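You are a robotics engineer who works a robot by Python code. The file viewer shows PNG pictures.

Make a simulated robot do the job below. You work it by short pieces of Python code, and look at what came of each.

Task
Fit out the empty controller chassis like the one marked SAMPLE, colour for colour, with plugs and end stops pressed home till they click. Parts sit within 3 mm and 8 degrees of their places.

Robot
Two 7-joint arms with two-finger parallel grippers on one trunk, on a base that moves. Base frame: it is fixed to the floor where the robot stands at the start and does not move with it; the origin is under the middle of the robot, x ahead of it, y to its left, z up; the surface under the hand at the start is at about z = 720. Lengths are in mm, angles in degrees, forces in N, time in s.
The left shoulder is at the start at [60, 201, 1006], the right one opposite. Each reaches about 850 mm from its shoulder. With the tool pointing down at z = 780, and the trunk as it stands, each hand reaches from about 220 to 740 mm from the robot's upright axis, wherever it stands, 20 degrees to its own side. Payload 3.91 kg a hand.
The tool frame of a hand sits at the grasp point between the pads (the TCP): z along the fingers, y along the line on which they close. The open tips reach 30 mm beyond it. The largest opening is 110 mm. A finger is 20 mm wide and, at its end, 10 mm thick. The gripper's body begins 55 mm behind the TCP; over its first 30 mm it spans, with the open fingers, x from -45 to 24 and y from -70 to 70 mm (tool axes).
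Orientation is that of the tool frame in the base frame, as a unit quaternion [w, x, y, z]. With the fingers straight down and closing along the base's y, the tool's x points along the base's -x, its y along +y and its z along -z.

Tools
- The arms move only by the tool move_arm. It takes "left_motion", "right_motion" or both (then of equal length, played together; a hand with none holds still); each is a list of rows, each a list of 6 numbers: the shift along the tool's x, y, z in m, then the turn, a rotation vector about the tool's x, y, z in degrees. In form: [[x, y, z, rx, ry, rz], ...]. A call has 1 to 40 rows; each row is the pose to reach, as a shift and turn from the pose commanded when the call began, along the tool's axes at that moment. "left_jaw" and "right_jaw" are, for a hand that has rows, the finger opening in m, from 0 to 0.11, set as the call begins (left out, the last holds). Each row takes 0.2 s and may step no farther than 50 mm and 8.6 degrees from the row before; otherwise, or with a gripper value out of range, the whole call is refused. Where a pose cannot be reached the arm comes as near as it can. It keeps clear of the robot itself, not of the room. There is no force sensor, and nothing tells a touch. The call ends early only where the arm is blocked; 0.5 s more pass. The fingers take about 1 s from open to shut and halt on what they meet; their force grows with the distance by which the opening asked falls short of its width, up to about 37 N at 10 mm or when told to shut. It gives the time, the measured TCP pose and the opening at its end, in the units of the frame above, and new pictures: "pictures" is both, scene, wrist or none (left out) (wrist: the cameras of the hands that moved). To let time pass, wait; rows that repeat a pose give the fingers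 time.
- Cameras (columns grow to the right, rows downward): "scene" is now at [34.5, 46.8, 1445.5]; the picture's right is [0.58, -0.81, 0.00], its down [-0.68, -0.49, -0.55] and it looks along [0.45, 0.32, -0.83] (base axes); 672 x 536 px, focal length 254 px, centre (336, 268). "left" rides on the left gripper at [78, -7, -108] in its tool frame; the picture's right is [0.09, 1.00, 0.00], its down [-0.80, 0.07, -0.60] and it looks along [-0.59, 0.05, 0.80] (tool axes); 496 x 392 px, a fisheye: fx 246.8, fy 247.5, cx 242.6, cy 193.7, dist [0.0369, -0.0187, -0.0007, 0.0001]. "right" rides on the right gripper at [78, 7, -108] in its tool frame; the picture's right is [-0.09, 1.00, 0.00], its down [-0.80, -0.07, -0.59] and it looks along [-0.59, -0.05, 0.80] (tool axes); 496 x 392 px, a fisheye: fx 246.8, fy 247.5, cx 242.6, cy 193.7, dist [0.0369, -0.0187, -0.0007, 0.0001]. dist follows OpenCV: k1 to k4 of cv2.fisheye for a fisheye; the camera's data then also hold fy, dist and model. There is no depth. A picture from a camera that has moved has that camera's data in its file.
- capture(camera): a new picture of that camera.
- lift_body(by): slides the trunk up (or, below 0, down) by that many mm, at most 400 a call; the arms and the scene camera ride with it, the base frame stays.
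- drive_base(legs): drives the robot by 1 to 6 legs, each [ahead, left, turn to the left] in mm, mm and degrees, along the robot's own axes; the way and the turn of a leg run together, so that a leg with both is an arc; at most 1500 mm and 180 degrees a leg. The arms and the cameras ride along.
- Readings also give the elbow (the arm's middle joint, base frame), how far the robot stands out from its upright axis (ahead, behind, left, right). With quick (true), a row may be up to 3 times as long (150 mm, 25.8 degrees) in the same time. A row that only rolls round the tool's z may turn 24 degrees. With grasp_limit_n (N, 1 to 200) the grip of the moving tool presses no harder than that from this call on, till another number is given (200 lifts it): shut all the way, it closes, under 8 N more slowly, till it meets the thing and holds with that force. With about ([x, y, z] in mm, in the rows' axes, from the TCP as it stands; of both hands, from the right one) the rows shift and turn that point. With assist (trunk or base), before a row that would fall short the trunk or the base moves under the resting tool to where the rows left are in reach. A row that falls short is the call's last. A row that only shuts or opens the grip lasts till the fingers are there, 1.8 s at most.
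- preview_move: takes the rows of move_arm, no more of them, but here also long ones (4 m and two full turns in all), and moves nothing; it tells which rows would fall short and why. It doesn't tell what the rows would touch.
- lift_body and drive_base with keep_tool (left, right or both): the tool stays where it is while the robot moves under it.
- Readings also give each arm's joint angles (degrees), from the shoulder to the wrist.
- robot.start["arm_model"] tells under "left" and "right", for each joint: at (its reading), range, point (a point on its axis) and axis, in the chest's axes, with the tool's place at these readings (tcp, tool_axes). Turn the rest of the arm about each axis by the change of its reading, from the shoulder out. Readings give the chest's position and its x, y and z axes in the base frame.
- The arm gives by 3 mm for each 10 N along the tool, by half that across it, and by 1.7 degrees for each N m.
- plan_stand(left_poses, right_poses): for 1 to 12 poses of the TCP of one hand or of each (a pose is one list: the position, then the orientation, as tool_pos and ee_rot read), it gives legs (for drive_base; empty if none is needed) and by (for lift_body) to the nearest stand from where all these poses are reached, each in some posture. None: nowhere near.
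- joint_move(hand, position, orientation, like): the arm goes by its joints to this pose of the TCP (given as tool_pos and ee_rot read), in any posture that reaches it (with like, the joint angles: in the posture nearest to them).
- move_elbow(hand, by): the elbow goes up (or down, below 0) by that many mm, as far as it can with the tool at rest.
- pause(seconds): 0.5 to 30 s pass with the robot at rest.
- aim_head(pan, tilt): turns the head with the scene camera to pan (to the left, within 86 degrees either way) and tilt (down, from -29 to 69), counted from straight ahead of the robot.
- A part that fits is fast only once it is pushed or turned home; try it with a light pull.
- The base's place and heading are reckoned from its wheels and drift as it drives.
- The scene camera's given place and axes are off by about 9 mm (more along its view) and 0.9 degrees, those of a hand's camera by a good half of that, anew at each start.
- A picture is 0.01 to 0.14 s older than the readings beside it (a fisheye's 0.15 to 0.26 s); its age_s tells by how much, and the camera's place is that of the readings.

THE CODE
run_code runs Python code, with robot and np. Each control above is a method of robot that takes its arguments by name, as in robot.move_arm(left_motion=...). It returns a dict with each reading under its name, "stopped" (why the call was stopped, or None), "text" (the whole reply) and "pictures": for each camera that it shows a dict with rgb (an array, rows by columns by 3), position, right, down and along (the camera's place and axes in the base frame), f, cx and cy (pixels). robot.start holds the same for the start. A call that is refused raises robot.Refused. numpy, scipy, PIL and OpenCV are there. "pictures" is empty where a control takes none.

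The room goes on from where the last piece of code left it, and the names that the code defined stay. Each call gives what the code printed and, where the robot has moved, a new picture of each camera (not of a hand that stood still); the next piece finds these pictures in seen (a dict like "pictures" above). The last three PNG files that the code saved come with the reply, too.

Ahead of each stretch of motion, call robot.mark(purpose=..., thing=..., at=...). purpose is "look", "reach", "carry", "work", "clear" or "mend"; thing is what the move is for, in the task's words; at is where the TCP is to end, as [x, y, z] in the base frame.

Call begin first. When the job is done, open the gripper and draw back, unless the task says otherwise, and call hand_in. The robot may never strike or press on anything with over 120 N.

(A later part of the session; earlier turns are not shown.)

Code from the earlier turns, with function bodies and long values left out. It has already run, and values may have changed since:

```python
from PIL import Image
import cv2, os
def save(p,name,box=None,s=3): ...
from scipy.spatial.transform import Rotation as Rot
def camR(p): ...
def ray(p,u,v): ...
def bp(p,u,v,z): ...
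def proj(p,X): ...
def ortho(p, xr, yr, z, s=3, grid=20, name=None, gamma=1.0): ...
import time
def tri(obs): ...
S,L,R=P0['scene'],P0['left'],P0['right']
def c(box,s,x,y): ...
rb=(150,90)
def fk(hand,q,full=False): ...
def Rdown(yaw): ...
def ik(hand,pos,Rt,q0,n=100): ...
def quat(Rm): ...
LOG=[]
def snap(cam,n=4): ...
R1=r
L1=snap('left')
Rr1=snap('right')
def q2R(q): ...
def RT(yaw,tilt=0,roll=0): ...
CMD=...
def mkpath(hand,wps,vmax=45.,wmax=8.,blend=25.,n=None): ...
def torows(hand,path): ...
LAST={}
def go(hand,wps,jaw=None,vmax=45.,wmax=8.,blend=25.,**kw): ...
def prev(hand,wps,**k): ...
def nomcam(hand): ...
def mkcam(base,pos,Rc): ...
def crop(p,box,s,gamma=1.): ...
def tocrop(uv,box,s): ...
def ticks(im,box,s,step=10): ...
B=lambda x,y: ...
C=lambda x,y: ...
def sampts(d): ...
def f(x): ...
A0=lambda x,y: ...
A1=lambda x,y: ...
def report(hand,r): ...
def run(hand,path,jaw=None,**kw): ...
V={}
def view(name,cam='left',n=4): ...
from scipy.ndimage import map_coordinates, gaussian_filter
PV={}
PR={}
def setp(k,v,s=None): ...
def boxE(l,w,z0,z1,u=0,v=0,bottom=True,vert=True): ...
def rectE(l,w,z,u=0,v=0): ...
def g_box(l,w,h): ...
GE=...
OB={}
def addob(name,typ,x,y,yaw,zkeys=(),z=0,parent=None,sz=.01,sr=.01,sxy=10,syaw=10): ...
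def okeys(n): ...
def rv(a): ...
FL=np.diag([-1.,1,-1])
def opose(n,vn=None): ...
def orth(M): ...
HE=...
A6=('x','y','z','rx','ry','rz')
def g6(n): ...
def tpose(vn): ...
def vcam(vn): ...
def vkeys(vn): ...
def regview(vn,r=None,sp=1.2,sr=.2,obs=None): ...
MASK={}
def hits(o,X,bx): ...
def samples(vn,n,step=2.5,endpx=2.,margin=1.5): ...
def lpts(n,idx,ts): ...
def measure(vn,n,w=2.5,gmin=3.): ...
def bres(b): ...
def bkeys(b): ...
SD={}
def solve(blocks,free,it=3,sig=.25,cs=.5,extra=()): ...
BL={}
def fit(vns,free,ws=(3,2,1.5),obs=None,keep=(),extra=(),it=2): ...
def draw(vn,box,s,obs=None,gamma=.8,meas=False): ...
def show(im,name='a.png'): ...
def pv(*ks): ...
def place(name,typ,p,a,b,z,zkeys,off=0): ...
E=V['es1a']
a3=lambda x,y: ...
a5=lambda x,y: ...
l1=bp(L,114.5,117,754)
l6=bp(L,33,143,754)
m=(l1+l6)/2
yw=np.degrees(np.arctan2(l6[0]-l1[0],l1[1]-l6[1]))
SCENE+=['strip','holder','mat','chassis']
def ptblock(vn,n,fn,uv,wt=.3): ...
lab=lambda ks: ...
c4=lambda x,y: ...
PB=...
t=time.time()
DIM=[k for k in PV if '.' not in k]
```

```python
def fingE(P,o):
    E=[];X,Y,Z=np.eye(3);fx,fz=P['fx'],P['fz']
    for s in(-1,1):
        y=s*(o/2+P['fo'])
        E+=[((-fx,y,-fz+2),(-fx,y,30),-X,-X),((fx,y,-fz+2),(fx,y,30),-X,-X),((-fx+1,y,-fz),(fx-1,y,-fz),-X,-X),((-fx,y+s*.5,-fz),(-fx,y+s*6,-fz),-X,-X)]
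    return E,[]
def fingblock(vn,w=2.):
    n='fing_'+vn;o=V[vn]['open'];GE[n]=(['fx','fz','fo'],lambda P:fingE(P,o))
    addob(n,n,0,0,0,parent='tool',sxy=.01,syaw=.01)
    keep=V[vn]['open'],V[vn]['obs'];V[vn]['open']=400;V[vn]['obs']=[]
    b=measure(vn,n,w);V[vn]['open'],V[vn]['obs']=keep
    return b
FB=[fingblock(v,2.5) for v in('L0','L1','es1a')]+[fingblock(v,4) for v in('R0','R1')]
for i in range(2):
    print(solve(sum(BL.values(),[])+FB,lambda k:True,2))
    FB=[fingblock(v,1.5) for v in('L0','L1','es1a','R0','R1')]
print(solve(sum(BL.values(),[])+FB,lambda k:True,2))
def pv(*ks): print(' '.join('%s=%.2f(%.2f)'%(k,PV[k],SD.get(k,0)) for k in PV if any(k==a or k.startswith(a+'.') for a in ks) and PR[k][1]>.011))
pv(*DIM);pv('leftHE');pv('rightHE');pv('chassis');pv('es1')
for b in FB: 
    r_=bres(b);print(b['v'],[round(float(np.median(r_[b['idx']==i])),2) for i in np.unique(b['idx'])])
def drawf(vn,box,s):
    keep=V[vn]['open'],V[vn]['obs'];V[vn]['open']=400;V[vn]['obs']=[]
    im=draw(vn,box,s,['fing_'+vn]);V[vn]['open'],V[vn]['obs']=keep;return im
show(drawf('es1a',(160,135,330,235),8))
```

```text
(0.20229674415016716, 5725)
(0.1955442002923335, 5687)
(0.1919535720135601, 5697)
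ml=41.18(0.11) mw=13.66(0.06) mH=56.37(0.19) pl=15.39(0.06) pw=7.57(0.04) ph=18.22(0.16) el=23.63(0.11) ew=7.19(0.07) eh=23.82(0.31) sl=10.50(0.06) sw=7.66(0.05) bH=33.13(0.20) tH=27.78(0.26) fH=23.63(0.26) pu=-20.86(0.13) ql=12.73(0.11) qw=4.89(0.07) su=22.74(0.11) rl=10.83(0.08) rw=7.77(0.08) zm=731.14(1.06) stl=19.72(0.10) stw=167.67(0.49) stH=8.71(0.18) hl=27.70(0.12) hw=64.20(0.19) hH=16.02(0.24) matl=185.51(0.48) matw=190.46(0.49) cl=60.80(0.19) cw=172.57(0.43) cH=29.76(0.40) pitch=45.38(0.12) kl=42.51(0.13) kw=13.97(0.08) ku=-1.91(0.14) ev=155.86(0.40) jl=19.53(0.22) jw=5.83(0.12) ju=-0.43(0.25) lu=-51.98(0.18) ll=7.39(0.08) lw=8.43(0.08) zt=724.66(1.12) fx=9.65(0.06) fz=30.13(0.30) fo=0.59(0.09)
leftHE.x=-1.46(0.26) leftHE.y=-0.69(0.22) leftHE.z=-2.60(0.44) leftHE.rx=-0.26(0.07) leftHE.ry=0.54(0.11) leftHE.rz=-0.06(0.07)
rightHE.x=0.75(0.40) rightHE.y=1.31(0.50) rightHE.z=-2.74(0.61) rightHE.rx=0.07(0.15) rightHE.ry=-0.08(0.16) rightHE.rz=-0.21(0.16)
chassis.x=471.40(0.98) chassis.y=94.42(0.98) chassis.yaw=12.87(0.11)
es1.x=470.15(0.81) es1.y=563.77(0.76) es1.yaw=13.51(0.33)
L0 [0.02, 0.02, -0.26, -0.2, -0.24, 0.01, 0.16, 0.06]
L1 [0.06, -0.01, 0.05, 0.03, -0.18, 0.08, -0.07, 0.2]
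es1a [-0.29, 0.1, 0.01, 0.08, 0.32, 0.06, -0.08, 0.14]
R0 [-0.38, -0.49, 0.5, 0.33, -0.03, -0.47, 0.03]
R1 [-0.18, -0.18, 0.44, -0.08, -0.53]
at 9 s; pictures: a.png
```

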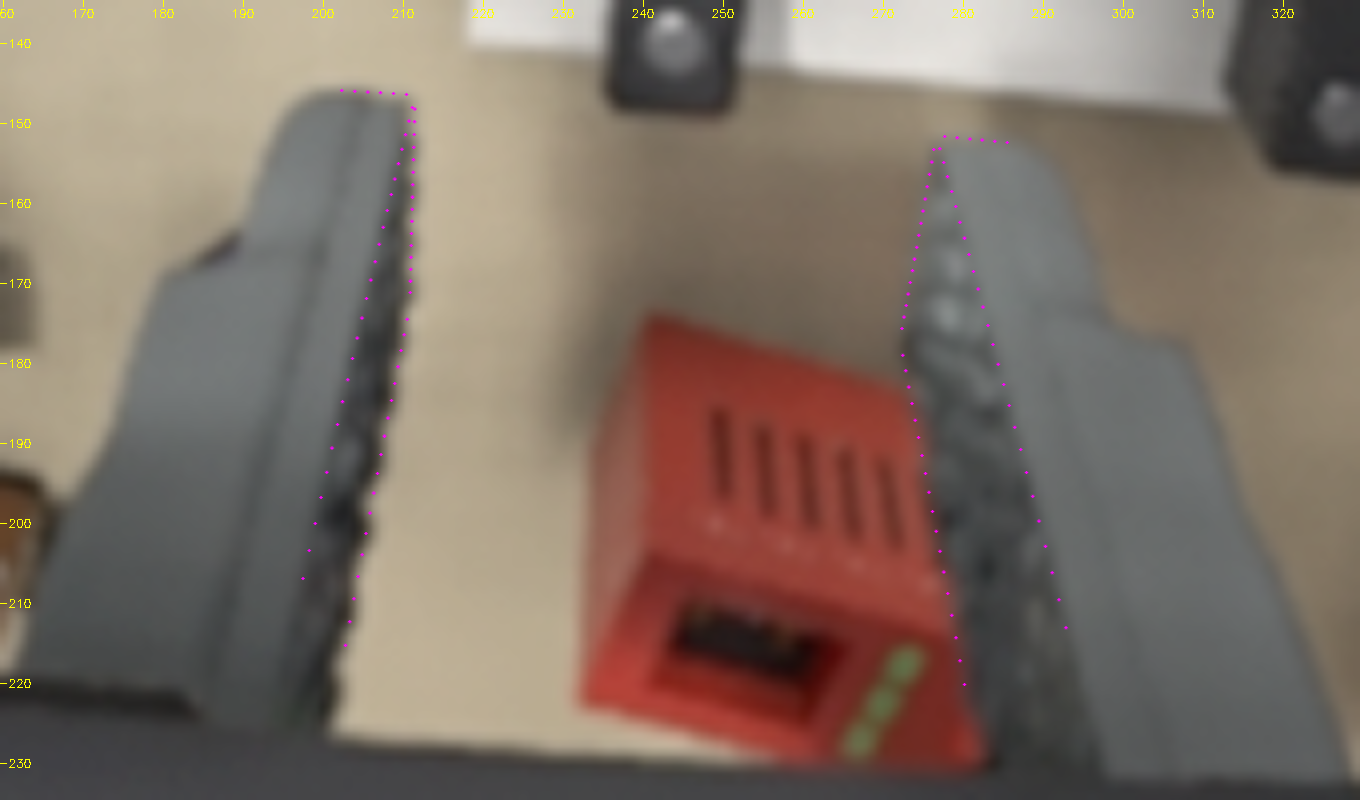

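```python
def ang(Rm):
    e=Rot.from_matrix(Rm@FL).as_euler('ZYX',degrees=True);return np.array([e[0],-e[1],e[2]])
def wrap(a): return (a+180)%360-180
def tocmd(vn,p,Rm,near=None):
    """command pose that puts the tool at world pose p,Rm, given the offset seen in view vn"""
    tp,tR=tpose(vn);cm=V[vn]['cmd']
    dR=Rot.from_matrix(RT(*cm[3:])@tR.T).as_matrix()
    a=ang(dR@Rm);ref=cm[3] if near is None else near;a[0]=ref+wrap(a[0]-ref)
    return np.r_[cm[:3]+(p-tp),a]
def graspcmd(vn,n,depth,flip=0,du=0,dz=0,near=None):
    p,Rm=opose(n,vn);yaw=np.degrees(np.arctan2(Rm[1,0],Rm[0,0]))
    return tocmd(vn,p+Rm[:,0]*du+[0,0,30-depth+dz],RT(yaw+flip),near)
g=graspcmd('es1a','es1',0);print(g.round(2))
robot.mark(purpose='reach',thing='first end stop',at=[470,564,785])
r=go('left',[g],vmax=30)
def newview(vn,obs=None,sp=1.2,sr=.2):
    view(vn);regview(vn,obs=obs,sp=sp,sr=sr)
def fitview(vn,extra_free=(),ws=(4,2.5,1.5),obs=None):
    return fit([vn],lambda k:k.startswith('v_'+vn+'.') or k.split('.')[0] in extra_free,ws=ws,obs=obs)
newview('es1b');print(fitview('es1b'));print(g6('v_es1b').round(2))
show(draw('es1b',(40,0,470,240),3.4))
```

```text
[4.7096e+02 5.6445e+02 8.0053e+02 1.3500e+01 5.8000e-01 1.7000e-01]
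left cmd [471.  564.4 800.5] [13.5  0.6  0.2] meas-cmd [-1.2 -2.6  0.5] [ 0.07  0.34 -0.06] open 40.1 q [24, 36, -7, 92, -20, 43, -2] chest z 1006.2 t 10.2 
(0.2158047206554664, 958)
[-0.18  0.6   2.56 -0.21  0.3   0.01]
at 10 s; pictures: scene, left, a.png
```

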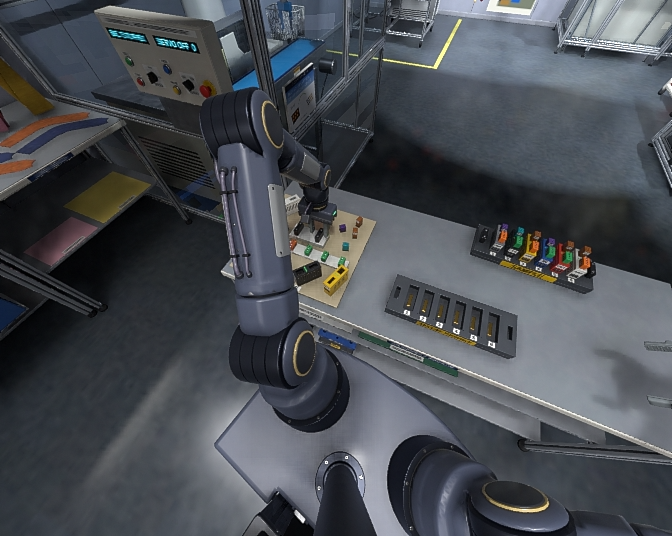

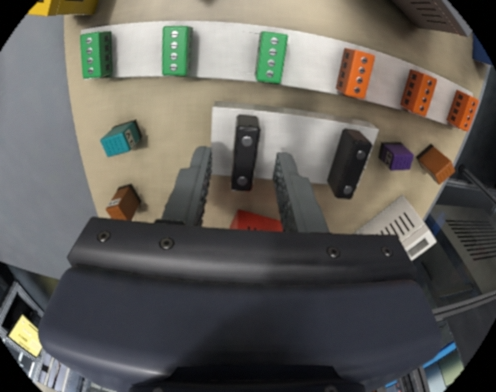

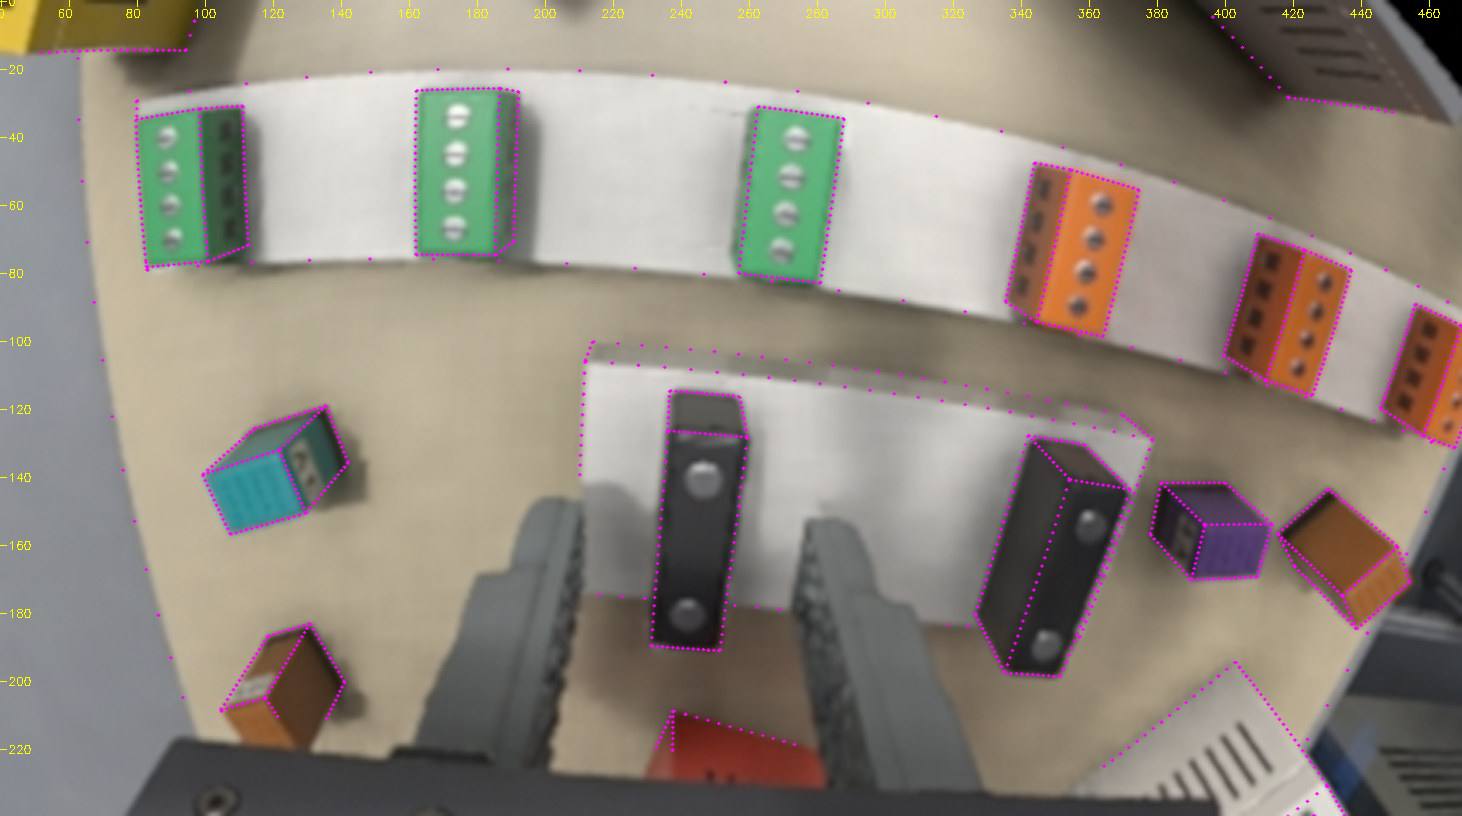

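```python
np.set_printoptions(suppress=True,linewidth=200)
FB.append(fingblock('es1b',1.5))
del PR['pitch'];setp('pitch',PV['pitch'],2)
def allfit(vns,ws=(1.5,),free=lambda k:True):
    return fit(vns,free,ws=ws,keep=[v for v in BL if v not in vns],extra=EXTRA)
EXTRA=[]
def gsolve(it=2,free=lambda k:True): return solve(sum(BL.values(),[])+FB,free,it,extra=EXTRA)
def remeas(vns,w=1.5):
    for vn in vns: BL[vn]=[b for b in(measure(vn,n,w) for n in V[vn]['obs'] if not OB[n].get('nofit')) if b]
print(gsolve());remeas(list(BL));print(gsolve())
pv(*DIM);pv('leftHE');pv('rightHE');pv('chassis');pv('es1')
def vinfo(vs):
  for v in vs:
    w=V[v];h=w['hand'];tp,tR=tpose(v)
    if 'cmd' in w: print(v,'d',g6('v_'+v).round(2),'est-cmd',(tp-w['cmd'][:3]).round(1),(ang(tR)-w['cmd'][3:]).round(2),'read-cmd',(np.array(w['r'][h+'_tool_pos'])-w['cmd'][:3]).round(1),'cam-cmd',(2*w['tp']-np.array(w['r'][h+'_tool_pos'])-w['cmd'][:3]).round(1))
    else: print(v,'d',g6('v_'+v).round(2),tp.round(1),ang(tR).round(2))
vinfo(BL)
def intool(vn,n):
    tp,tR=tpose(vn);p,Rm=opose(n,vn);tR=tR@FL
    return (tR.T@(p-tp)).round(2),np.degrees(Rot.from_matrix(tR.T@Rm).as_rotvec()).round(2)
print(intool('es1b','es1'))
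```

```text
(0.1910221420776967, 6757)
(0.18924567752183094, 6715)
ml=41.24(0.11) mw=13.63(0.06) mH=56.56(0.18) pl=15.46(0.05) pw=7.55(0.03) ph=18.43(0.12) el=23.76(0.09) ew=7.23(0.05) eh=23.82(0.22) sl=10.43(0.05) sw=7.66(0.04) bH=33.32(0.16) tH=28.18(0.20) fH=23.84(0.19) pu=-20.93(0.13) ql=12.74(0.11) qw=4.91(0.07) su=22.76(0.10) rl=10.84(0.08) rw=7.77(0.08) zm=730.07(0.95) stl=19.70(0.08) stw=167.80(0.45) stH=8.73(0.15) hl=27.66(0.10) hw=64.21(0.18) hH=16.08(0.22) matl=185.87(0.48) matw=190.64(0.48) cl=60.92(0.19) cw=172.91(0.44) cH=29.74(0.40) pitch=45.48(0.12) kl=42.60(0.13) kw=14.00(0.08) ku=-1.90(0.14) ev=156.17(0.40) jl=19.57(0.22) jw=5.84(0.12) ju=-0.42(0.25) lu=-52.06(0.18) ll=7.40(0.08) lw=8.45(0.08) zt=723.74(1.03) fx=9.67(0.05) fz=30.12(0.30) fo=0.64(0.06)
leftHE.x=-1.56(0.22) leftHE.y=-0.66(0.19) leftHE.z=-2.89(0.41) leftHE.rx=-0.23(0.06) leftHE.ry=0.62(0.09) leftHE.rz=-0.06(0.06)
rightHE.x=0.90(0.39) rightHE.y=1.51(0.49) rightHE.z=-2.72(0.55) rightHE.rx=0.09(0.14) rightHE.ry=-0.10(0.16) rightHE.rz=-0.19(0.15)
chassis.x=471.60(0.90) chassis.y=93.66(0.99) chassis.yaw=12.86(0.10)
es1.x=470.32(0.69) es1.y=563.71(0.65) es1.yaw=13.25(0.21)
L0 d [ 2.06  2.06 -3.08 -0.02 -0.03  0.08] [ 337.5  412.3 1031.7] [ 0.07 -0.04 -0.14]
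L1 d [ 0.6  -0.32 -2.02  0.08 -0.06 -0.06] [ 352.8  542.5 1032.2] [-0.16 -0.1  -0.15]
es1a d [ 0.71  1.04 -2.38 -0.13  0.13  0.1 ] est-cmd [-0.6 -0.6 -0.3] [-0.   -0.51 -0.15] read-cmd [-1.4 -2.4  1.8] cam-cmd [-1.3 -0.9  2.4]
R0 d [ 0.55  1.16  2.25 -0.11  0.08  0.  ] [309.1  18.6 985.5] [ 0.12 -0.02 -0.24]
R1 d [-0.79 -1.77  1.71 -0.01 -0.04 -0.08] [323.1 148.4 985.9] [-0.09 -0.03 -0.22]
es1b d [-0.04  0.65  1.79 -0.17  0.22 -0.  ] est-cmd [-0.8 -1.7  2.4] [-0.03 -0.54  0.02] read-cmd [-1.2 -2.6  0.5] cam-cmd [-0.3 -2.1  0.8]
(array([  0.35,   0.82, -32.98]), array([-0.19,  0.04, -0.22]))
at 10 s; pictures: none, as the robot has not moved
```

```python
def flow(a,b,box=(60,10,440,140)):
    g=lambda p:cv2.cvtColor(p['rgb'],cv2.COLOR_RGB2GRAY)[box[1]:box[3],box[0]:box[2]].astype(np.float32)
    W=np.eye(2,3,dtype=np.float32);cc,W=cv2.findTransformECC(g(a),g(b),W,cv2.MOTION_AFFINE);return W.round(4).tolist()
a=robot.capture(camera='left')['pictures']['left']
print(flow(V['es1b'],a),flow(V['es1b'],seen['left']))
print({k:v for k,v in a.items() if k!='rgb'});print(V['es1b']['position'],seen['left']['position'],seen['left']['age_s'])
print(len(mkpath('left',[g+[0,0,64,0,0,0]],vmax=30)))
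print(LAST['left']['text'])
```

```text
[[1.0, 9.999999747378752e-05, -0.002400000113993883], [-0.0, 1.000100016593933, -0.0008999999845400453]] [[1.0, 9.999999747378752e-05, 0.0010999999940395355], [-9.999999747378752e-05, 1.000100016593933, 0.006500000134110451]]
{'position': array([396. , 536.7, 908.9]), 'right': array([-0.3176,  0.9482,  0.0046]), 'down': array([0.7599, 0.2516, 0.5994]), 'along': array([ 0.5671,  0.1938, -0.8005]), 'f': 246.8, 'cx': 242.6, 'cy': 193.7, 'fy': 247.5, 'dist': array([ 0.0369, -0.0187, -0.0007,  0.0001]), 'model': 'fisheye', 'age_s': 0.231}
[396.  536.7 908.9] [396.  536.7 908.9] 0.231
4
clock: 10.2
left_tool_pos: [469.8, 561.8, 801.0]
left_ee_rot: [0.002, -0.117, 0.993, 0.003]
left_opening: 40.1
left_joint angles: [23.7, 36.5, -7.0, 92.0, -19.9, 43.0, -1.9]
left_elbow: [260.7, 500.8, 1233.5]
right_tool_pos: [501.5, -288.4, 904.0]
right_ee_rot: [-0.219, 0.696, -0.641, -0.24]
right_opening: 110.1
right_joint angles: [47.6, 44.6, 25.9, 61.0, -3.5, 88.5, -120.7]
right_elbow: [237.8, -319.6, 1173.0]
left joints allow a turn about the tool's z of: [190.0, -230.0]
trunk travel left (down, up): [-450.0, 140.0]
robot x, y, heading: [14.9, 132.6, -0.2]
stands out: [563.0, 287.0, 489.0, 608.0]
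chest position: [17.3, 131.8, 1006.2]
chest axes: [[1.0, -0.0021, -0.0021], [0.0021, 1.0, 0.0002], [0.0021, -0.0002, 1.0]]
head pan, tilt: [35.8, 56.4]
at 10 s; pictures: none, as the robot has not moved
```

```python
r=robot.pause(seconds=.5);report('left',r)
a=snap('left');print(flow(V['es1b'],a),a['position'],a['age_s'])
```

```text
left cmd [471.  564.4 800.5] [13.5  0.6  0.2] meas-cmd [-1.3 -2.7  0.8] [ 0.07  0.34 -0.06] open 40.1 q [24, 36, -7, 92, -20, 43, -2] chest z 1006.2 t 10.7 
[[1.0153000354766846, 0.0013000000035390258, -3.367500066757202], [-0.0005000000237487257, 1.016800045967102, 0.26589998602867126]] [395.9 536.5 909.2] 0.242
at 11 s; pictures: scene
```

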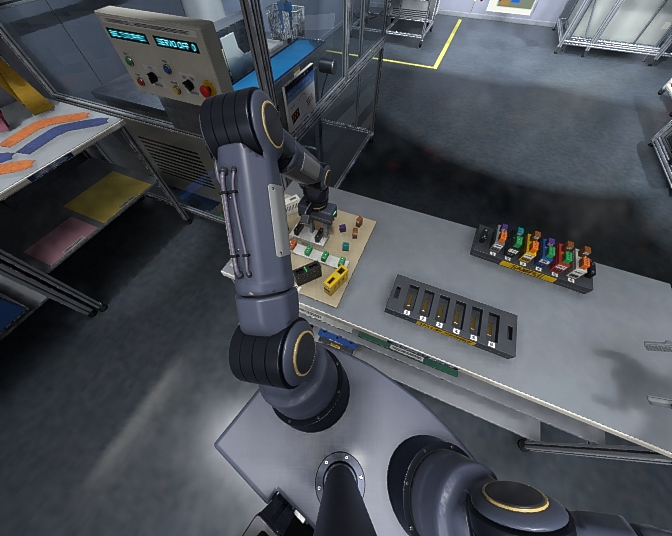

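```python
def loosen(vn,sp,sr):
    for a in A6: PR['v_'+vn+'.'+a]=(0,sp if len(a)==1 else sr)
loosen('es1b',5,.4);loosen('es1a',2,.3);loosen('L1',2.5,.25);loosen('R1',2.5,.25)
LOG.append(('left',np.r_[CMD['left'][0],CMD['left'][1]],r))
newview('es1c');print(fitview('es1c'))
def newview(vn,obs=None,sp=1.2,sr=.2,settle=True):
    if settle:
        r=robot.pause(seconds=.5);LOG.append(('left',np.r_[CMD['left'][0],CMD['left'][1]],r))
    view(vn);regview(vn,obs=obs,sp=sp,sr=sr)
print(gsolve());pv(*DIM);pv('leftHE');pv('chassis');pv('es1');vinfo(BL);print(intool('es1c','es1'))
```

```text
(0.16350175810465808, 957)
(0.18332362498916666, 7672)
ml=41.28(0.13) mw=13.62(0.06) mH=56.62(0.20) pl=15.50(0.05) pw=7.54(0.03) ph=18.48(0.10) el=23.79(0.09) ew=7.22(0.04) eh=23.87(0.19) sl=10.41(0.05) sw=7.66(0.04) bH=33.37(0.15) tH=28.32(0.18) fH=23.91(0.17) pu=-20.95(0.13) ql=12.75(0.12) qw=4.92(0.07) su=22.77(0.11) rl=10.85(0.08) rw=7.78(0.08) zm=730.55(1.11) stl=19.70(0.08) stw=167.83(0.55) stH=8.77(0.14) hl=27.65(0.11) hw=64.24(0.21) hH=16.10(0.20) matl=186.04(0.59) matw=190.70(0.60) cl=60.99(0.22) cw=173.12(0.54) cH=29.77(0.41) pitch=45.54(0.14) kl=42.65(0.15) kw=14.01(0.08) ku=-1.90(0.14) ev=156.36(0.49) jl=19.59(0.23) jw=5.84(0.12) ju=-0.41(0.25) lu=-52.12(0.21) ll=7.41(0.08) lw=8.47(0.08) zt=724.18(1.17) fx=9.67(0.05) fz=30.13(0.30) fo=0.64(0.06)
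leftHE.x=-1.51(0.23) leftHE.y=-0.64(0.19) leftHE.z=-2.88(0.41) leftHE.rx=-0.23(0.06) leftHE.ry=0.60(0.10) leftHE.rz=-0.05(0.06)
chassis.x=471.87(1.13) chassis.y=92.72(1.35) chassis.yaw=12.83(0.11)
es1.x=470.77(0.85) es1.y=563.24(0.82) es1.yaw=13.24(0.18)
L0 d [ 2.2   1.57 -2.29 -0.03 -0.03  0.06] [ 337.6  411.8 1032.5] [ 0.05 -0.05 -0.14]
L1 d [ 0.82 -0.74 -1.27  0.08 -0.05 -0.08] [ 353.   542.1 1033. ] [-0.18 -0.1  -0.15]
es1a d [ 1.15  0.56 -1.72 -0.14  0.16  0.09] est-cmd [-0.2 -1.1  0.4] [-0.02 -0.54 -0.15] read-cmd [-1.4 -2.4  1.8] cam-cmd [-1.3 -0.9  2.4]
R0 d [ 0.5   0.19  3.27 -0.09  0.07 -0.  ] [309.1  17.6 986.5] [ 0.12 -0.01 -0.23]
R1 d [-0.8  -2.56  2.73 -0.   -0.05 -0.09] [323.1 147.6 986.9] [-0.1  -0.01 -0.21]
es1b d [ 0.36  0.17  2.45 -0.2   0.26 -0.02] est-cmd [-0.4 -2.2  3.1] [-0.05 -0.58  0.  ] read-cmd [-1.2 -2.6  0.5] cam-cmd [-0.3 -2.1  0.8]
es1c d [-0.12  0.54 -1.15 -0.15  0.16  0.01] est-cmd [-1.  -2.  -0.2] [-0.03 -0.48  0.03] read-cmd [-1.3 -2.7  0.8] cam-cmd [-0.4 -2.3  1.1]
(array([  0.87,   0.48, -29.81]), array([-0.2 ,  0.11, -0.23]))
at 11 s; pictures: none, as the robot has not moved
```

```python
def grip(jaw=0,**kw):
    return run('left',np.array([np.r_[CMD['left'][0],CMD['left'][1]]]),jaw,**kw)
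def cur(): return np.r_[CMD['left'][0],CMD['left'][1]]
def chpose(u,v,z=0):
    p,Rm=opose('chassis');return p+Rm@np.array([u,v,z]),PV['chassis.yaw']
def hold(n,vn,cmd_at_grasp):
    """re-parent n to the tool, as gripped at cmd_at_grasp (short move from view vn)"""
    tp,tR=tpose(vn);cm=V[vn]['cmd'];tp=tp+cmd_at_grasp[:3]-cm[:3];tR=RT(*cmd_at_grasp[3:])@RT(*cm[3:]).T@tR@FL
    p,Rm=opose(n,vn);q=tR.T@(p-tp);Rr=tR.T@Rm;yaw=np.degrees(np.arctan2(Rr[1,0],Rr[0,0]))
    yaw=round(yaw/90)*90
    addob(n+'_h',OB[n]['type'],q[0],0,yaw,z=q[2],parent='tool',sz=.3,sr=.7,sxy=.7,syaw=1)
    SCENE.remove(n);SCENE.append(n+'_h');print('held',q.round(2),yaw);return q
g=graspcmd('es1c','es1',16);print(g.round(2))
go('left',[g],vmax=20);grip(0)
q=hold('es1','es1c',g)
p,yw=chpose(0,PV['ev'],0);tgt=tocmd('es1c',p+[0,0,14+24+16+12],RT(yw));print(tgt.round(1))
robot.mark(purpose='carry',thing='first end stop',at=[float(x) for x in p+[0,0,38]])
r=go('left',[np.r_[g[:2],850,g[3:]],np.r_[tgt[:2],850,tgt[3:]],tgt],blend=25)
newview('es1d');print(fitview('es1d',['es1_h'],ws=(5,3,2,1.5)));vinfo(['es1d']);pv('es1_h')
show(draw('es1d',(0,60,400,240),3.8),'a.png');show(crop(V['es1d'],(190,95,310,225),9,.6),'b.png')
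```

```text
[471.73 565.23 784.72  13.27   0.48  -0.03]
left cmd [471.7 565.2 784.7] [13.3  0.5 -0. ] meas-cmd [-1.6 -2.   0.9] [-0.14  0.    0.05] open 40.1 q [25, 38, -7, 92, -20, 41, -2] chest z 1006.2 t 11.6 
left cmd [471.7 565.2 784.7] [13.3  0.5 -0. ] meas-cmd [-1.3 -2.1  0.7] [-0.04  0.13  0.05] open 14.7 q [25, 38, -7, 92, -20, 41, -2] chest z 1006.2 t 12.4 
held [ -0.  -0. -14.] 0
[438.1 247.2 820.2  12.9   0.5  -0. ]
left cmd [438.1 247.2 820.2] [12.9  0.5 -0. ] meas-cmd [-2.7 -4.2  0.2] [0.08 0.03 0.11] open 14.7 q [-19, 40, -6, 111, -27, 37, 50] chest z 1006.0 t 15.4 
(0.3526830560118742, 1103)
es1d d [ 1.22  4.12 -0.76  0.04  0.14  0.05] est-cmd [-1.2 -0.3  0.5] [ 0.16 -0.17  0.16] read-cmd [-2.5 -4.1  0.4] cam-cmd [-2.3 -4.7  2.1]
es1_h.x=-0.12(0.17) es1_h.y=-0.63(0.11) es1_h.z=-14.02(0.27) es1_h.yaw=0.40(0.32) es1_h.rx=-0.39(0.50) es1_h.ry=0.46(0.35)
at 16 s; pictures: scene, left, a.png, b.png
```

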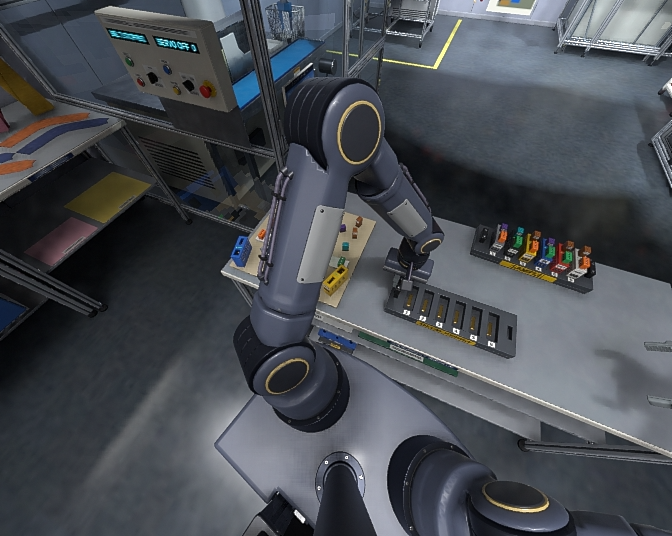

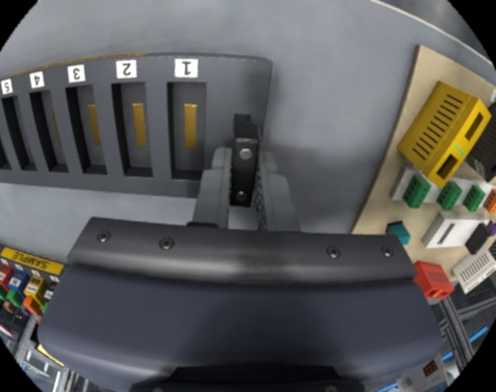

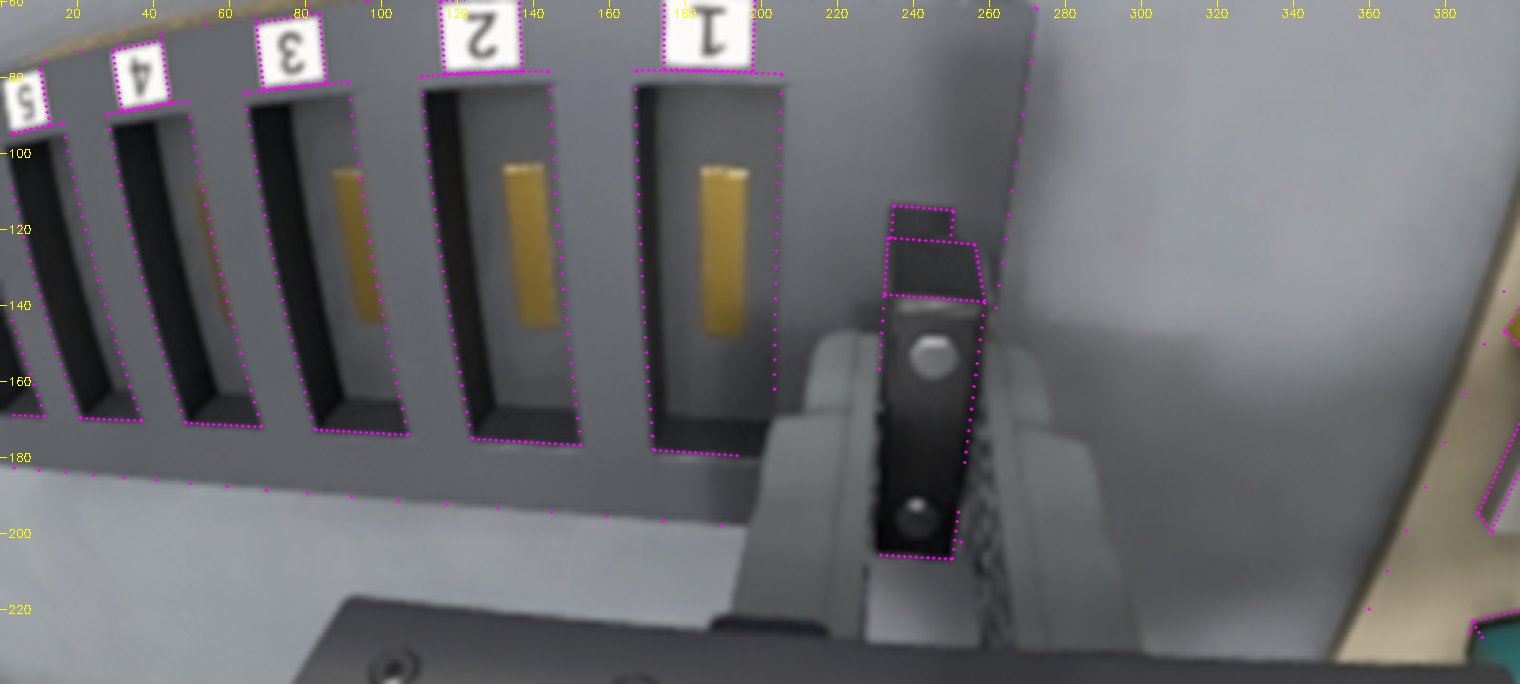

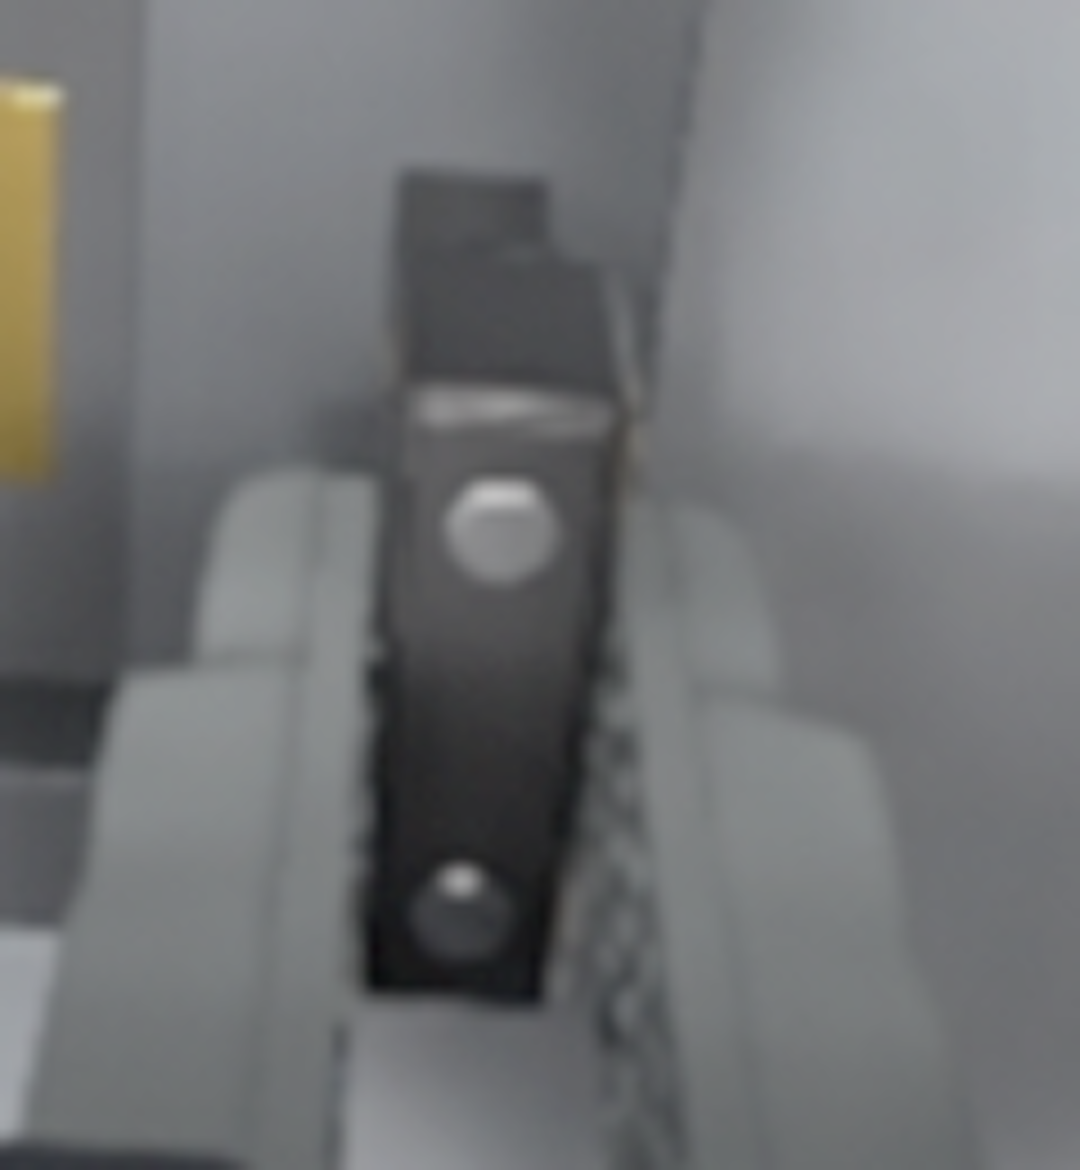

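```python
setp('ku',0,.3);setp('kl',41.4,.5);setp('ju',0,.2)
for a,s in(('y',.1),('yaw',.2),('rx',.2)): PR['es1_h.'+a]=(0,s)
FB.append(fingblock('es1d',1.5))
for i in range(3):
    remeas(list(BL),1.3);print(gsolve())
pv(*DIM);pv('leftHE');pv('chassis');pv('es1_h');vinfo(BL)
def resid(vn,n):
    for b in BL[vn]:
        if b['n']==n:
            r_=bres(b);print(vn,n,{int(i):round(float(np.median(r_[b['idx']==i])),2) for i in np.unique(b['idx'])})
resid('es1d','chassis');resid('es1d','es1_h')
show(draw('es1d',(0,40,300,220),5),'a.png');show(draw('es1d',(370,30,496,310),4),'b.png')
```

```text
(0.1918573662585113, 8598)
(0.19166846817612299, 8643)
(0.19155719306478305, 8654)
ml=41.36(0.11) mw=13.61(0.06) mH=56.91(0.17) pl=15.52(0.04) pw=7.54(0.03) ph=18.53(0.09) el=23.81(0.08) ew=7.20(0.04) eh=24.14(0.17) sl=10.43(0.04) sw=7.67(0.04) bH=33.51(0.14) tH=28.34(0.16) fH=23.99(0.16) pu=-20.96(0.11) ql=12.85(0.10) qw=4.89(0.06) su=22.73(0.10) rl=10.85(0.07) rw=7.78(0.07) zm=730.20(0.89) stl=19.77(0.07) stw=168.32(0.46) stH=8.81(0.12) hl=27.76(0.09) hw=64.47(0.18) hH=16.06(0.16) matl=186.53(0.49) matw=191.17(0.49) cl=61.23(0.18) cw=173.67(0.45) cH=29.47(0.39) pitch=45.64(0.12) kl=41.84(0.12) kw=14.07(0.06) ku=-0.61(0.10) ev=156.71(0.41) jl=19.99(0.17) jw=6.03(0.10) ju=-0.25(0.15) lu=-52.37(0.16) ll=6.93(0.05) lw=8.29(0.05) zt=724.34(0.96) fx=9.67(0.05) fz=30.00(0.28) fo=0.64(0.05)
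leftHE.x=-1.48(0.20) leftHE.y=-0.73(0.17) leftHE.z=-3.00(0.36) leftHE.rx=-0.25(0.05) leftHE.ry=0.58(0.09) leftHE.rz=-0.07(0.06)
chassis.x=471.71(0.89) chassis.y=90.72(0.99) chassis.yaw=12.83(0.10)
es1_h.x=0.06(0.22) es1_h.y=-0.14(0.08) es1_h.z=-14.13(0.28) es1_h.yaw=0.01(0.17) es1_h.rx=-0.05(0.20) es1_h.ry=0.36(0.42)
L0 d [ 1.86  0.44 -1.74 -0.07 -0.01  0.06] [ 337.3  410.7 1033. ] [ 0.05 -0.06 -0.19]
L1 d [ 0.4  -1.58 -0.78  0.03 -0.06 -0.06] [ 352.6  541.3 1033.4] [-0.16 -0.09 -0.19]
es1a d [ 0.98 -0.33 -1.51 -0.17  0.11  0.09] est-cmd [-0.3 -2.   0.6] [-0.01 -0.5  -0.18] read-cmd [-1.4 -2.4  1.8] cam-cmd [-1.3 -0.9  2.4]
R0 d [-0.42 -1.71  3.89 -0.11  0.07 -0.03] [308.2  15.7 987.1] [ 0.09 -0.01 -0.24]
R1 d [-1.65 -4.24  3.25 -0.   -0.06 -0.11] [322.3 146.  987.4] [-0.12 -0.   -0.21]
es1b d [ 0.25 -0.74  2.47 -0.2   0.2  -0.02] est-cmd [-0.5 -3.1  3.1] [-0.05 -0.53 -0.01] read-cmd [-1.2 -2.6  0.5] cam-cmd [-0.3 -2.1  0.8]
es1c d [-0.22 -0.37 -1.14 -0.15  0.12  0.01] est-cmd [-1.1 -2.9 -0.2] [-0.03 -0.43  0.01] read-cmd [-1.3 -2.7  0.8] cam-cmd [-0.4 -2.3  1.1]
es1d d [ 0.64  2.62 -0.51 -0.04  0.04 -0.04] est-cmd [-1.8 -1.8  0.8] [ 0.07 -0.09  0.06] read-cmd [-2.5 -4.1  0.4] cam-cmd [-2.3 -4.7  2.1]
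es1d chassis {0: 0.61, 2: -0.01, 3: 0.29, 12: 0.06, 13: -0.15, 14: -0.04, 15: 0.82, 16: -0.29, 17: 0.23, 18: 0.36, 19: -0.21, 20: -0.11, 21: 0.04, 22: -0.06, 23: 0.81, 24: -0.21, 25: 0.07, 26: 0.41, 27: -0.17, 28: -0.25, 29: 0.2, 30: -0.1, 31: 0.31, 32: -0.01, 33: -0.13, 34: 0.41, 35: -0.15, 36: -0.41, 37: 0.26, 38: -0.06, 39: 0.29, 40: 0.08, 41: -0.28, 42: 0.36, 43: -0.16, 44: -0.41, 45: 0.31, 46: -0.06, 47: 0.02, 48: 0.16, 49: -0.39, 50: 0.33, 51: -0.11, 54: -0.03, 55: -0.31, 60: 0.2, 61: -0.55, 63: 0.39}
es1d es1_h {0: -0.04, 1: -1.16, 2: 0.07, 3: 0.01, 4: 0.25, 8: -0.28, 9: -1.09}
at 16 s; pictures: a.png, b.png
```

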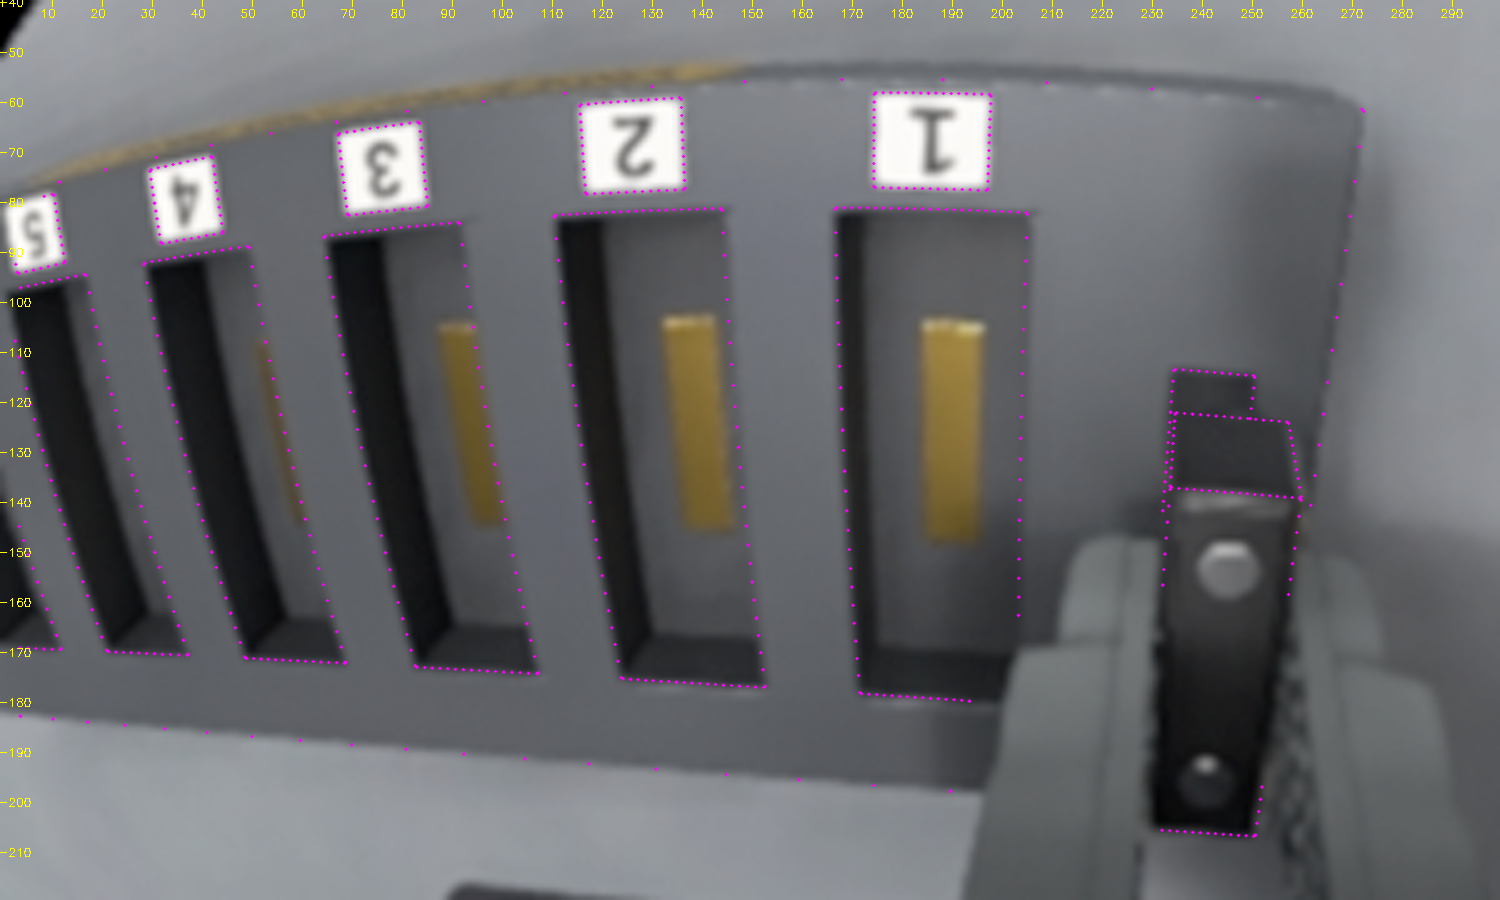

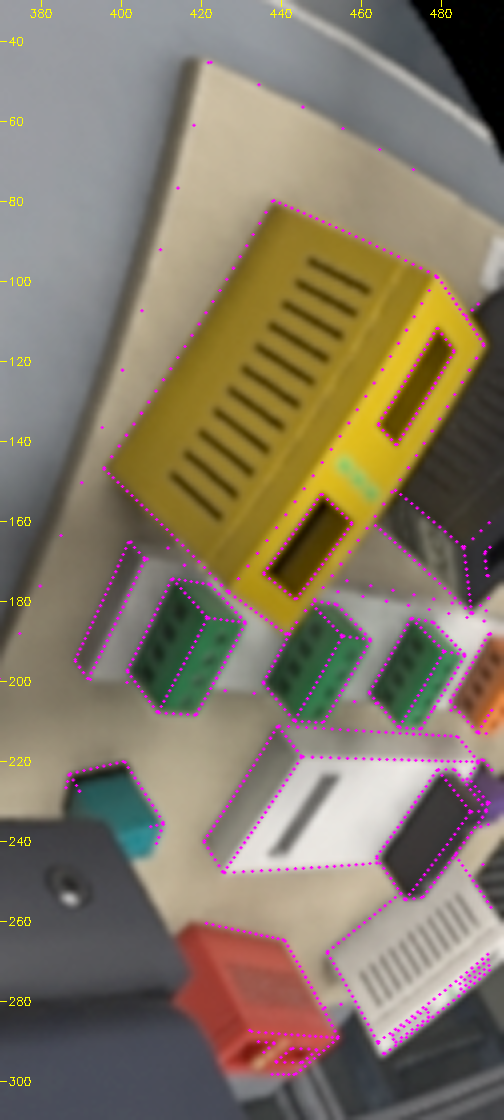

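```python
def mkimg(v,gam):
    a=v['rgb'].astype(float)/255
    v['img']=np.stack([gaussian_filter(255*a[...,i],.5) for i in range(3)],-1)
    v['lin']=np.stack([gaussian_filter(255*a[...,i]**gam,.5) for i in range(3)],-1)
GAM=2.2
def measure(vn,n,w=2.5,gmin=3.):
    s=samples(vn,n)
    if s is None: return None
    if 'lin' not in V[vn]: mkimg(V[vn],GAM)
    idx,ts,uv,nm=s;off=np.arange(-w-1.5,w+1.51,.25);tg=np.stack([nm[:,1],-nm[:,0]],1)
    def grad(im):
        prof=0
        for t in(-1,0,1):
            q=uv[:,None]+nm[:,None]*off[None,:,None]+t*tg[:,None]
            prof=prof+np.stack([map_coordinates(im[...,i],[q[...,1],q[...,0]],order=3,mode='nearest',prefilter=False) for i in range(3)],-1)/3
        g=np.linalg.norm(prof[:,4:]-prof[:,:-4],axis=2)/1.73
        pk=np.zeros_like(g,bool);pk[:,1:-1]=(g[:,1:-1]>=g[:,:-2])&(g[:,1:-1]>g[:,2:]);return g,pk
    o=off[2:-2];g,pk=grad(V[vn]['img']);gl,pkl=grad(V[vn]['lin'])
    sc=g*pk*np.exp(-.5*(o/(.7*w))**2)*(np.abs(o)<=w+.3);j0=sc.argmax(1);ar=np.arange(len(j0));st=g[ar,j0]
    sl=gl*pkl*(np.abs(o[None]-o[j0][:,None])<=1.01);j=np.clip(sl.argmax(1),1,len(o)-2)
    a,b,c_=gl[ar,j-1],gl[ar,j],gl[ar,j+1];dd=o[j]+.25*np.clip(.5*(a-c_)/np.minimum(a-2*b+c_,-1e-6),-1,1)
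    ok=(sc.max(1)>0)&(st>gmin)&(sl.max(1)>0)
    if not ok.any(): return None
    cnt=np.bincount(idx)[idx]
    wt=np.clip(st/12,.25,1)/np.sqrt(1+cnt/3.)
    return dict(v=vn,n=n,idx=idx[ok],ts=ts[ok],uv=(uv+nm*dd[:,None])[ok],nm=nm[ok],wt=wt[ok])
PR['mat.z']=(0,5);PR['es1_h.y']=(0,.5)
for GAM in(1.0,1.6,2.2):
    for v in BL: mkimg(V[v],GAM)
    for w in(2.5,1.3):
        remeas(list(BL),w);FB=[fingblock(b['v'],1.5) for b in FB];o=gsolve()
    print(GAM,o);pv('ll','lw','mw','ew','pw','sw','kw','zm','zt','mat.z','es1_h.y','fo','fx');resid('es1d','es1_h')
```

```text
1.0 (0.19540657129645106, 8998)
mw=13.64(0.06) pw=7.55(0.03) ew=7.22(0.04) sw=7.68(0.04) zm=730.21(0.88) kw=14.07(0.06) ll=6.90(0.05) lw=8.30(0.05) zt=724.18(0.96) fx=9.67(0.05) fo=0.62(0.05) mat.z=-1.93(0.17) es1_h.y=-0.62(0.10)
es1d es1_h {0: -0.06, 1: -0.26, 2: 0.11, 3: 0.77, 4: 0.14, 8: -0.65, 9: -0.42}
1.6 (0.17599828350255559, 9009)
mw=13.68(0.06) pw=7.61(0.03) ew=7.36(0.04) sw=7.78(0.04) zm=730.27(0.88) kw=14.35(0.06) ll=6.76(0.05) lw=8.13(0.05) zt=723.83(0.96) fx=9.82(0.05) fo=0.66(0.05) mat.z=-1.59(0.17) es1_h.y=-0.67(0.09)
es1d es1_h {0: -0.03, 1: -0.06, 2: 0.05, 3: 0.67, 4: 0.4, 8: -0.39, 9: -0.3}
2.2 (0.17508778271712383, 8983)
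mw=13.66(0.06) pw=7.64(0.03) ew=7.50(0.04) sw=7.87(0.04) zm=730.36(0.88) kw=14.56(0.06) ll=6.63(0.05) lw=7.98(0.05) zt=723.62(0.97) fx=9.95(0.05) fo=0.71(0.05) mat.z=-1.26(0.17) es1_h.y=-0.65(0.09)
es1d es1_h {0: -0.02, 1: 0.04, 2: -0.0, 3: 0.88, 4: 0.6, 8: -0.34, 9: -0.31}
at 16 s; pictures: none, as the robot has not moved
```

```python
def bptool(vn,uv,z):
    cam=vcam(vn);tp,tR=tpose(vn);tR=tR@FL;o=tR.T@(cam['position']-tp);d=tR.T@ray(cam,*uv);return (o+d*(z-o[2])/d[2]).round(2)
b9=lambda x,y:c((190,95),9,x,y)
print(bptool('es1d',b9(502,531),-13.3),bptool('es1d',b9(460,913),-13.3))
pv(*DIM);pv('leftHE');pv('es1_h');resid('es1d','chassis')
def rel(vn,n,ref,off=(0,0,0)):
    p,Rm=opose(n,vn);p2,R2=opose(ref,vn)
    return (R2.T@(p-p2)-np.array(off)).round(2),np.degrees(Rot.from_matrix(R2.T@Rm).as_rotvec()).round(2)
def placecmd(vn,n,ref,off,level=True):
    """command that brings held n's top centre to off in ref's frame, aligned"""
    tp,tR=tpose(vn);p,Rm=opose(n,vn);p2,R2=opose(ref,vn)
    dR=R2@Rm.T;tgt=p2+R2@np.array(off,float)
    return tocmd(vn,tgt+dR@(tp-p),dR@tR)
print(rel('es1d','es1_h','chassis',(0,PV['ev'],PV['eh'])))
t1=placecmd('es1d','es1_h','chassis',(PV['ju'],PV['ev'],PV['eh']+7));print(t1.round(2),cur().round(2))
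```

```text
[-14.75   0.03 -13.3 ] [ 14.92  -0.13 -13.3 ]
ml=41.45(0.11) mw=13.66(0.06) mH=57.20(0.17) pl=15.60(0.04) pw=7.64(0.03) ph=19.23(0.09) el=23.98(0.08) ew=7.50(0.04) eh=24.60(0.17) sl=10.67(0.04) sw=7.87(0.04) bH=34.13(0.14) tH=29.04(0.16) fH=24.59(0.16) pu=-20.86(0.10) ql=13.29(0.09) qw=5.44(0.06) su=22.75(0.09) rl=11.33(0.07) rw=8.33(0.07) zm=730.36(0.88) stl=19.62(0.07) stw=168.41(0.50) stH=8.76(0.12) hl=27.60(0.09) hw=64.28(0.17) hH=16.29(0.16) matl=186.91(0.50) matw=192.08(0.50) cl=61.42(0.18) cw=173.65(0.45) cH=30.54(0.43) pitch=45.63(0.12) kl=42.18(0.12) kw=14.56(0.06) ku=-0.59(0.10) ev=156.63(0.41) jl=20.36(0.15) jw=6.57(0.09) ju=-0.27(0.13) lu=-52.40(0.16) ll=6.63(0.05) lw=7.98(0.05) zt=723.62(0.97) fx=9.95(0.05) fz=30.12(0.28) fo=0.71(0.05)
leftHE.x=-1.26(0.21) leftHE.y=-0.65(0.17) leftHE.z=-3.47(0.37) leftHE.rx=-0.26(0.06) leftHE.ry=0.64(0.09) leftHE.rz=-0.01(0.06)
es1_h.x=0.19(0.23) es1_h.y=-0.65(0.09) es1_h.z=-14.00(0.28) es1_h.yaw=0.13(0.16) es1_h.rx=-0.10(0.19) es1_h.ry=0.24(0.42)
es1d chassis {0: 0.45, 2: 0.01, 3: 0.3, 12: -0.13, 13: -0.05, 14: 0.1, 15: 0.76, 16: -0.01, 17: -0.04, 18: 0.22, 19: -0.15, 20: -0.29, 21: 0.11, 22: 0.07, 23: 0.34, 24: -0.04, 25: -0.02, 26: 0.27, 27: -0.1, 28: -0.31, 29: 0.21, 30: -0.03, 31: 0.15, 32: 0.03, 33: -0.12, 34: 0.25, 35: -0.11, 36: -0.31, 37: 0.27, 38: -0.07, 39: 0.07, 40: 0.04, 41: -0.12, 42: 0.24, 43: -0.15, 44: -0.24, 45: 0.26, 46: -0.05, 47: -0.08, 48: 0.12, 49: -0.21, 50: 0.25, 51: -0.13, 54: 0.01, 55: -0.48, 60: 0.12, 61: -0.04, 63: -0.22}
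(array([ 0.44,  1.31, 28.05]), array([-0.05, -0.24,  0.32]))
[437.76 245.73 799.11  12.54   0.24   0.03] [438.1  247.16 820.16  12.86   0.48  -0.03]
at 16 s; pictures: none, as the robot has not moved
```

```python
PV['es1_h.y']=-.12;PR['es1_h.y']=(-.1,.01);PV['es1_h.x']=.1
t1=placecmd('es1d','es1_h','chassis',(PV['ju'],PV['ev'],PV['eh']+7));print(t1.round(2))
r=go('left',[t1+[0,0,14,0,0,0],t1],vmax=10,blend=4)
newview('es1e');print(fitview('es1e',[],ws=(2.5,1.5)));vinfo(['es1d','es1e'])
print(rel('es1e','es1_h','chassis',(0,PV['ev'],PV['eh'])));resid('es1e','es1_h')
show(np.hstack([draw('es1e',(200,105,290,220),8,gamma=.6),crop(V['es1e'],(200,105,290,220),8,.6)]))
```

```text
[437.97 245.23 799.11  12.54   0.24   0.03]
left cmd [438.  245.2 799.1] [12.5  0.2  0. ] meas-cmd [-0.6 -2.8  2.2] [-0.19  0.21 -0.03] open 14.7 q [-18, 43, -6, 111, -28, 34, 50] chest z 1006.0 t 17.0 
(0.1990394920939117, 1026)
es1d d [ 0.46  2.93 -0.65 -0.01 -0.05 -0.04] est-cmd [-1.9 -1.4  0.6] [0.07 0.   0.07] read-cmd [-2.5 -4.1  0.4] cam-cmd [-2.3 -4.7  2.1]
es1e d [-0.07  2.23 -0.66 -0.1   0.   -0.07] est-cmd [-0.8 -0.6  1.5] [-0.08 -0.21 -0.34] read-cmd [-0.7 -2.8  2.2] cam-cmd [-0.9 -2.7  2.1]
(array([0.94, 0.53, 7.86]), array([-0.41,  0.22, -0.15]))
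es1e es1_h {0: -0.28, 1: -0.93, 2: 0.2, 3: -0.37, 4: 0.61, 8: -0.39, 9: -1.06}
at 18 s; pictures: scene, left, a.png
```

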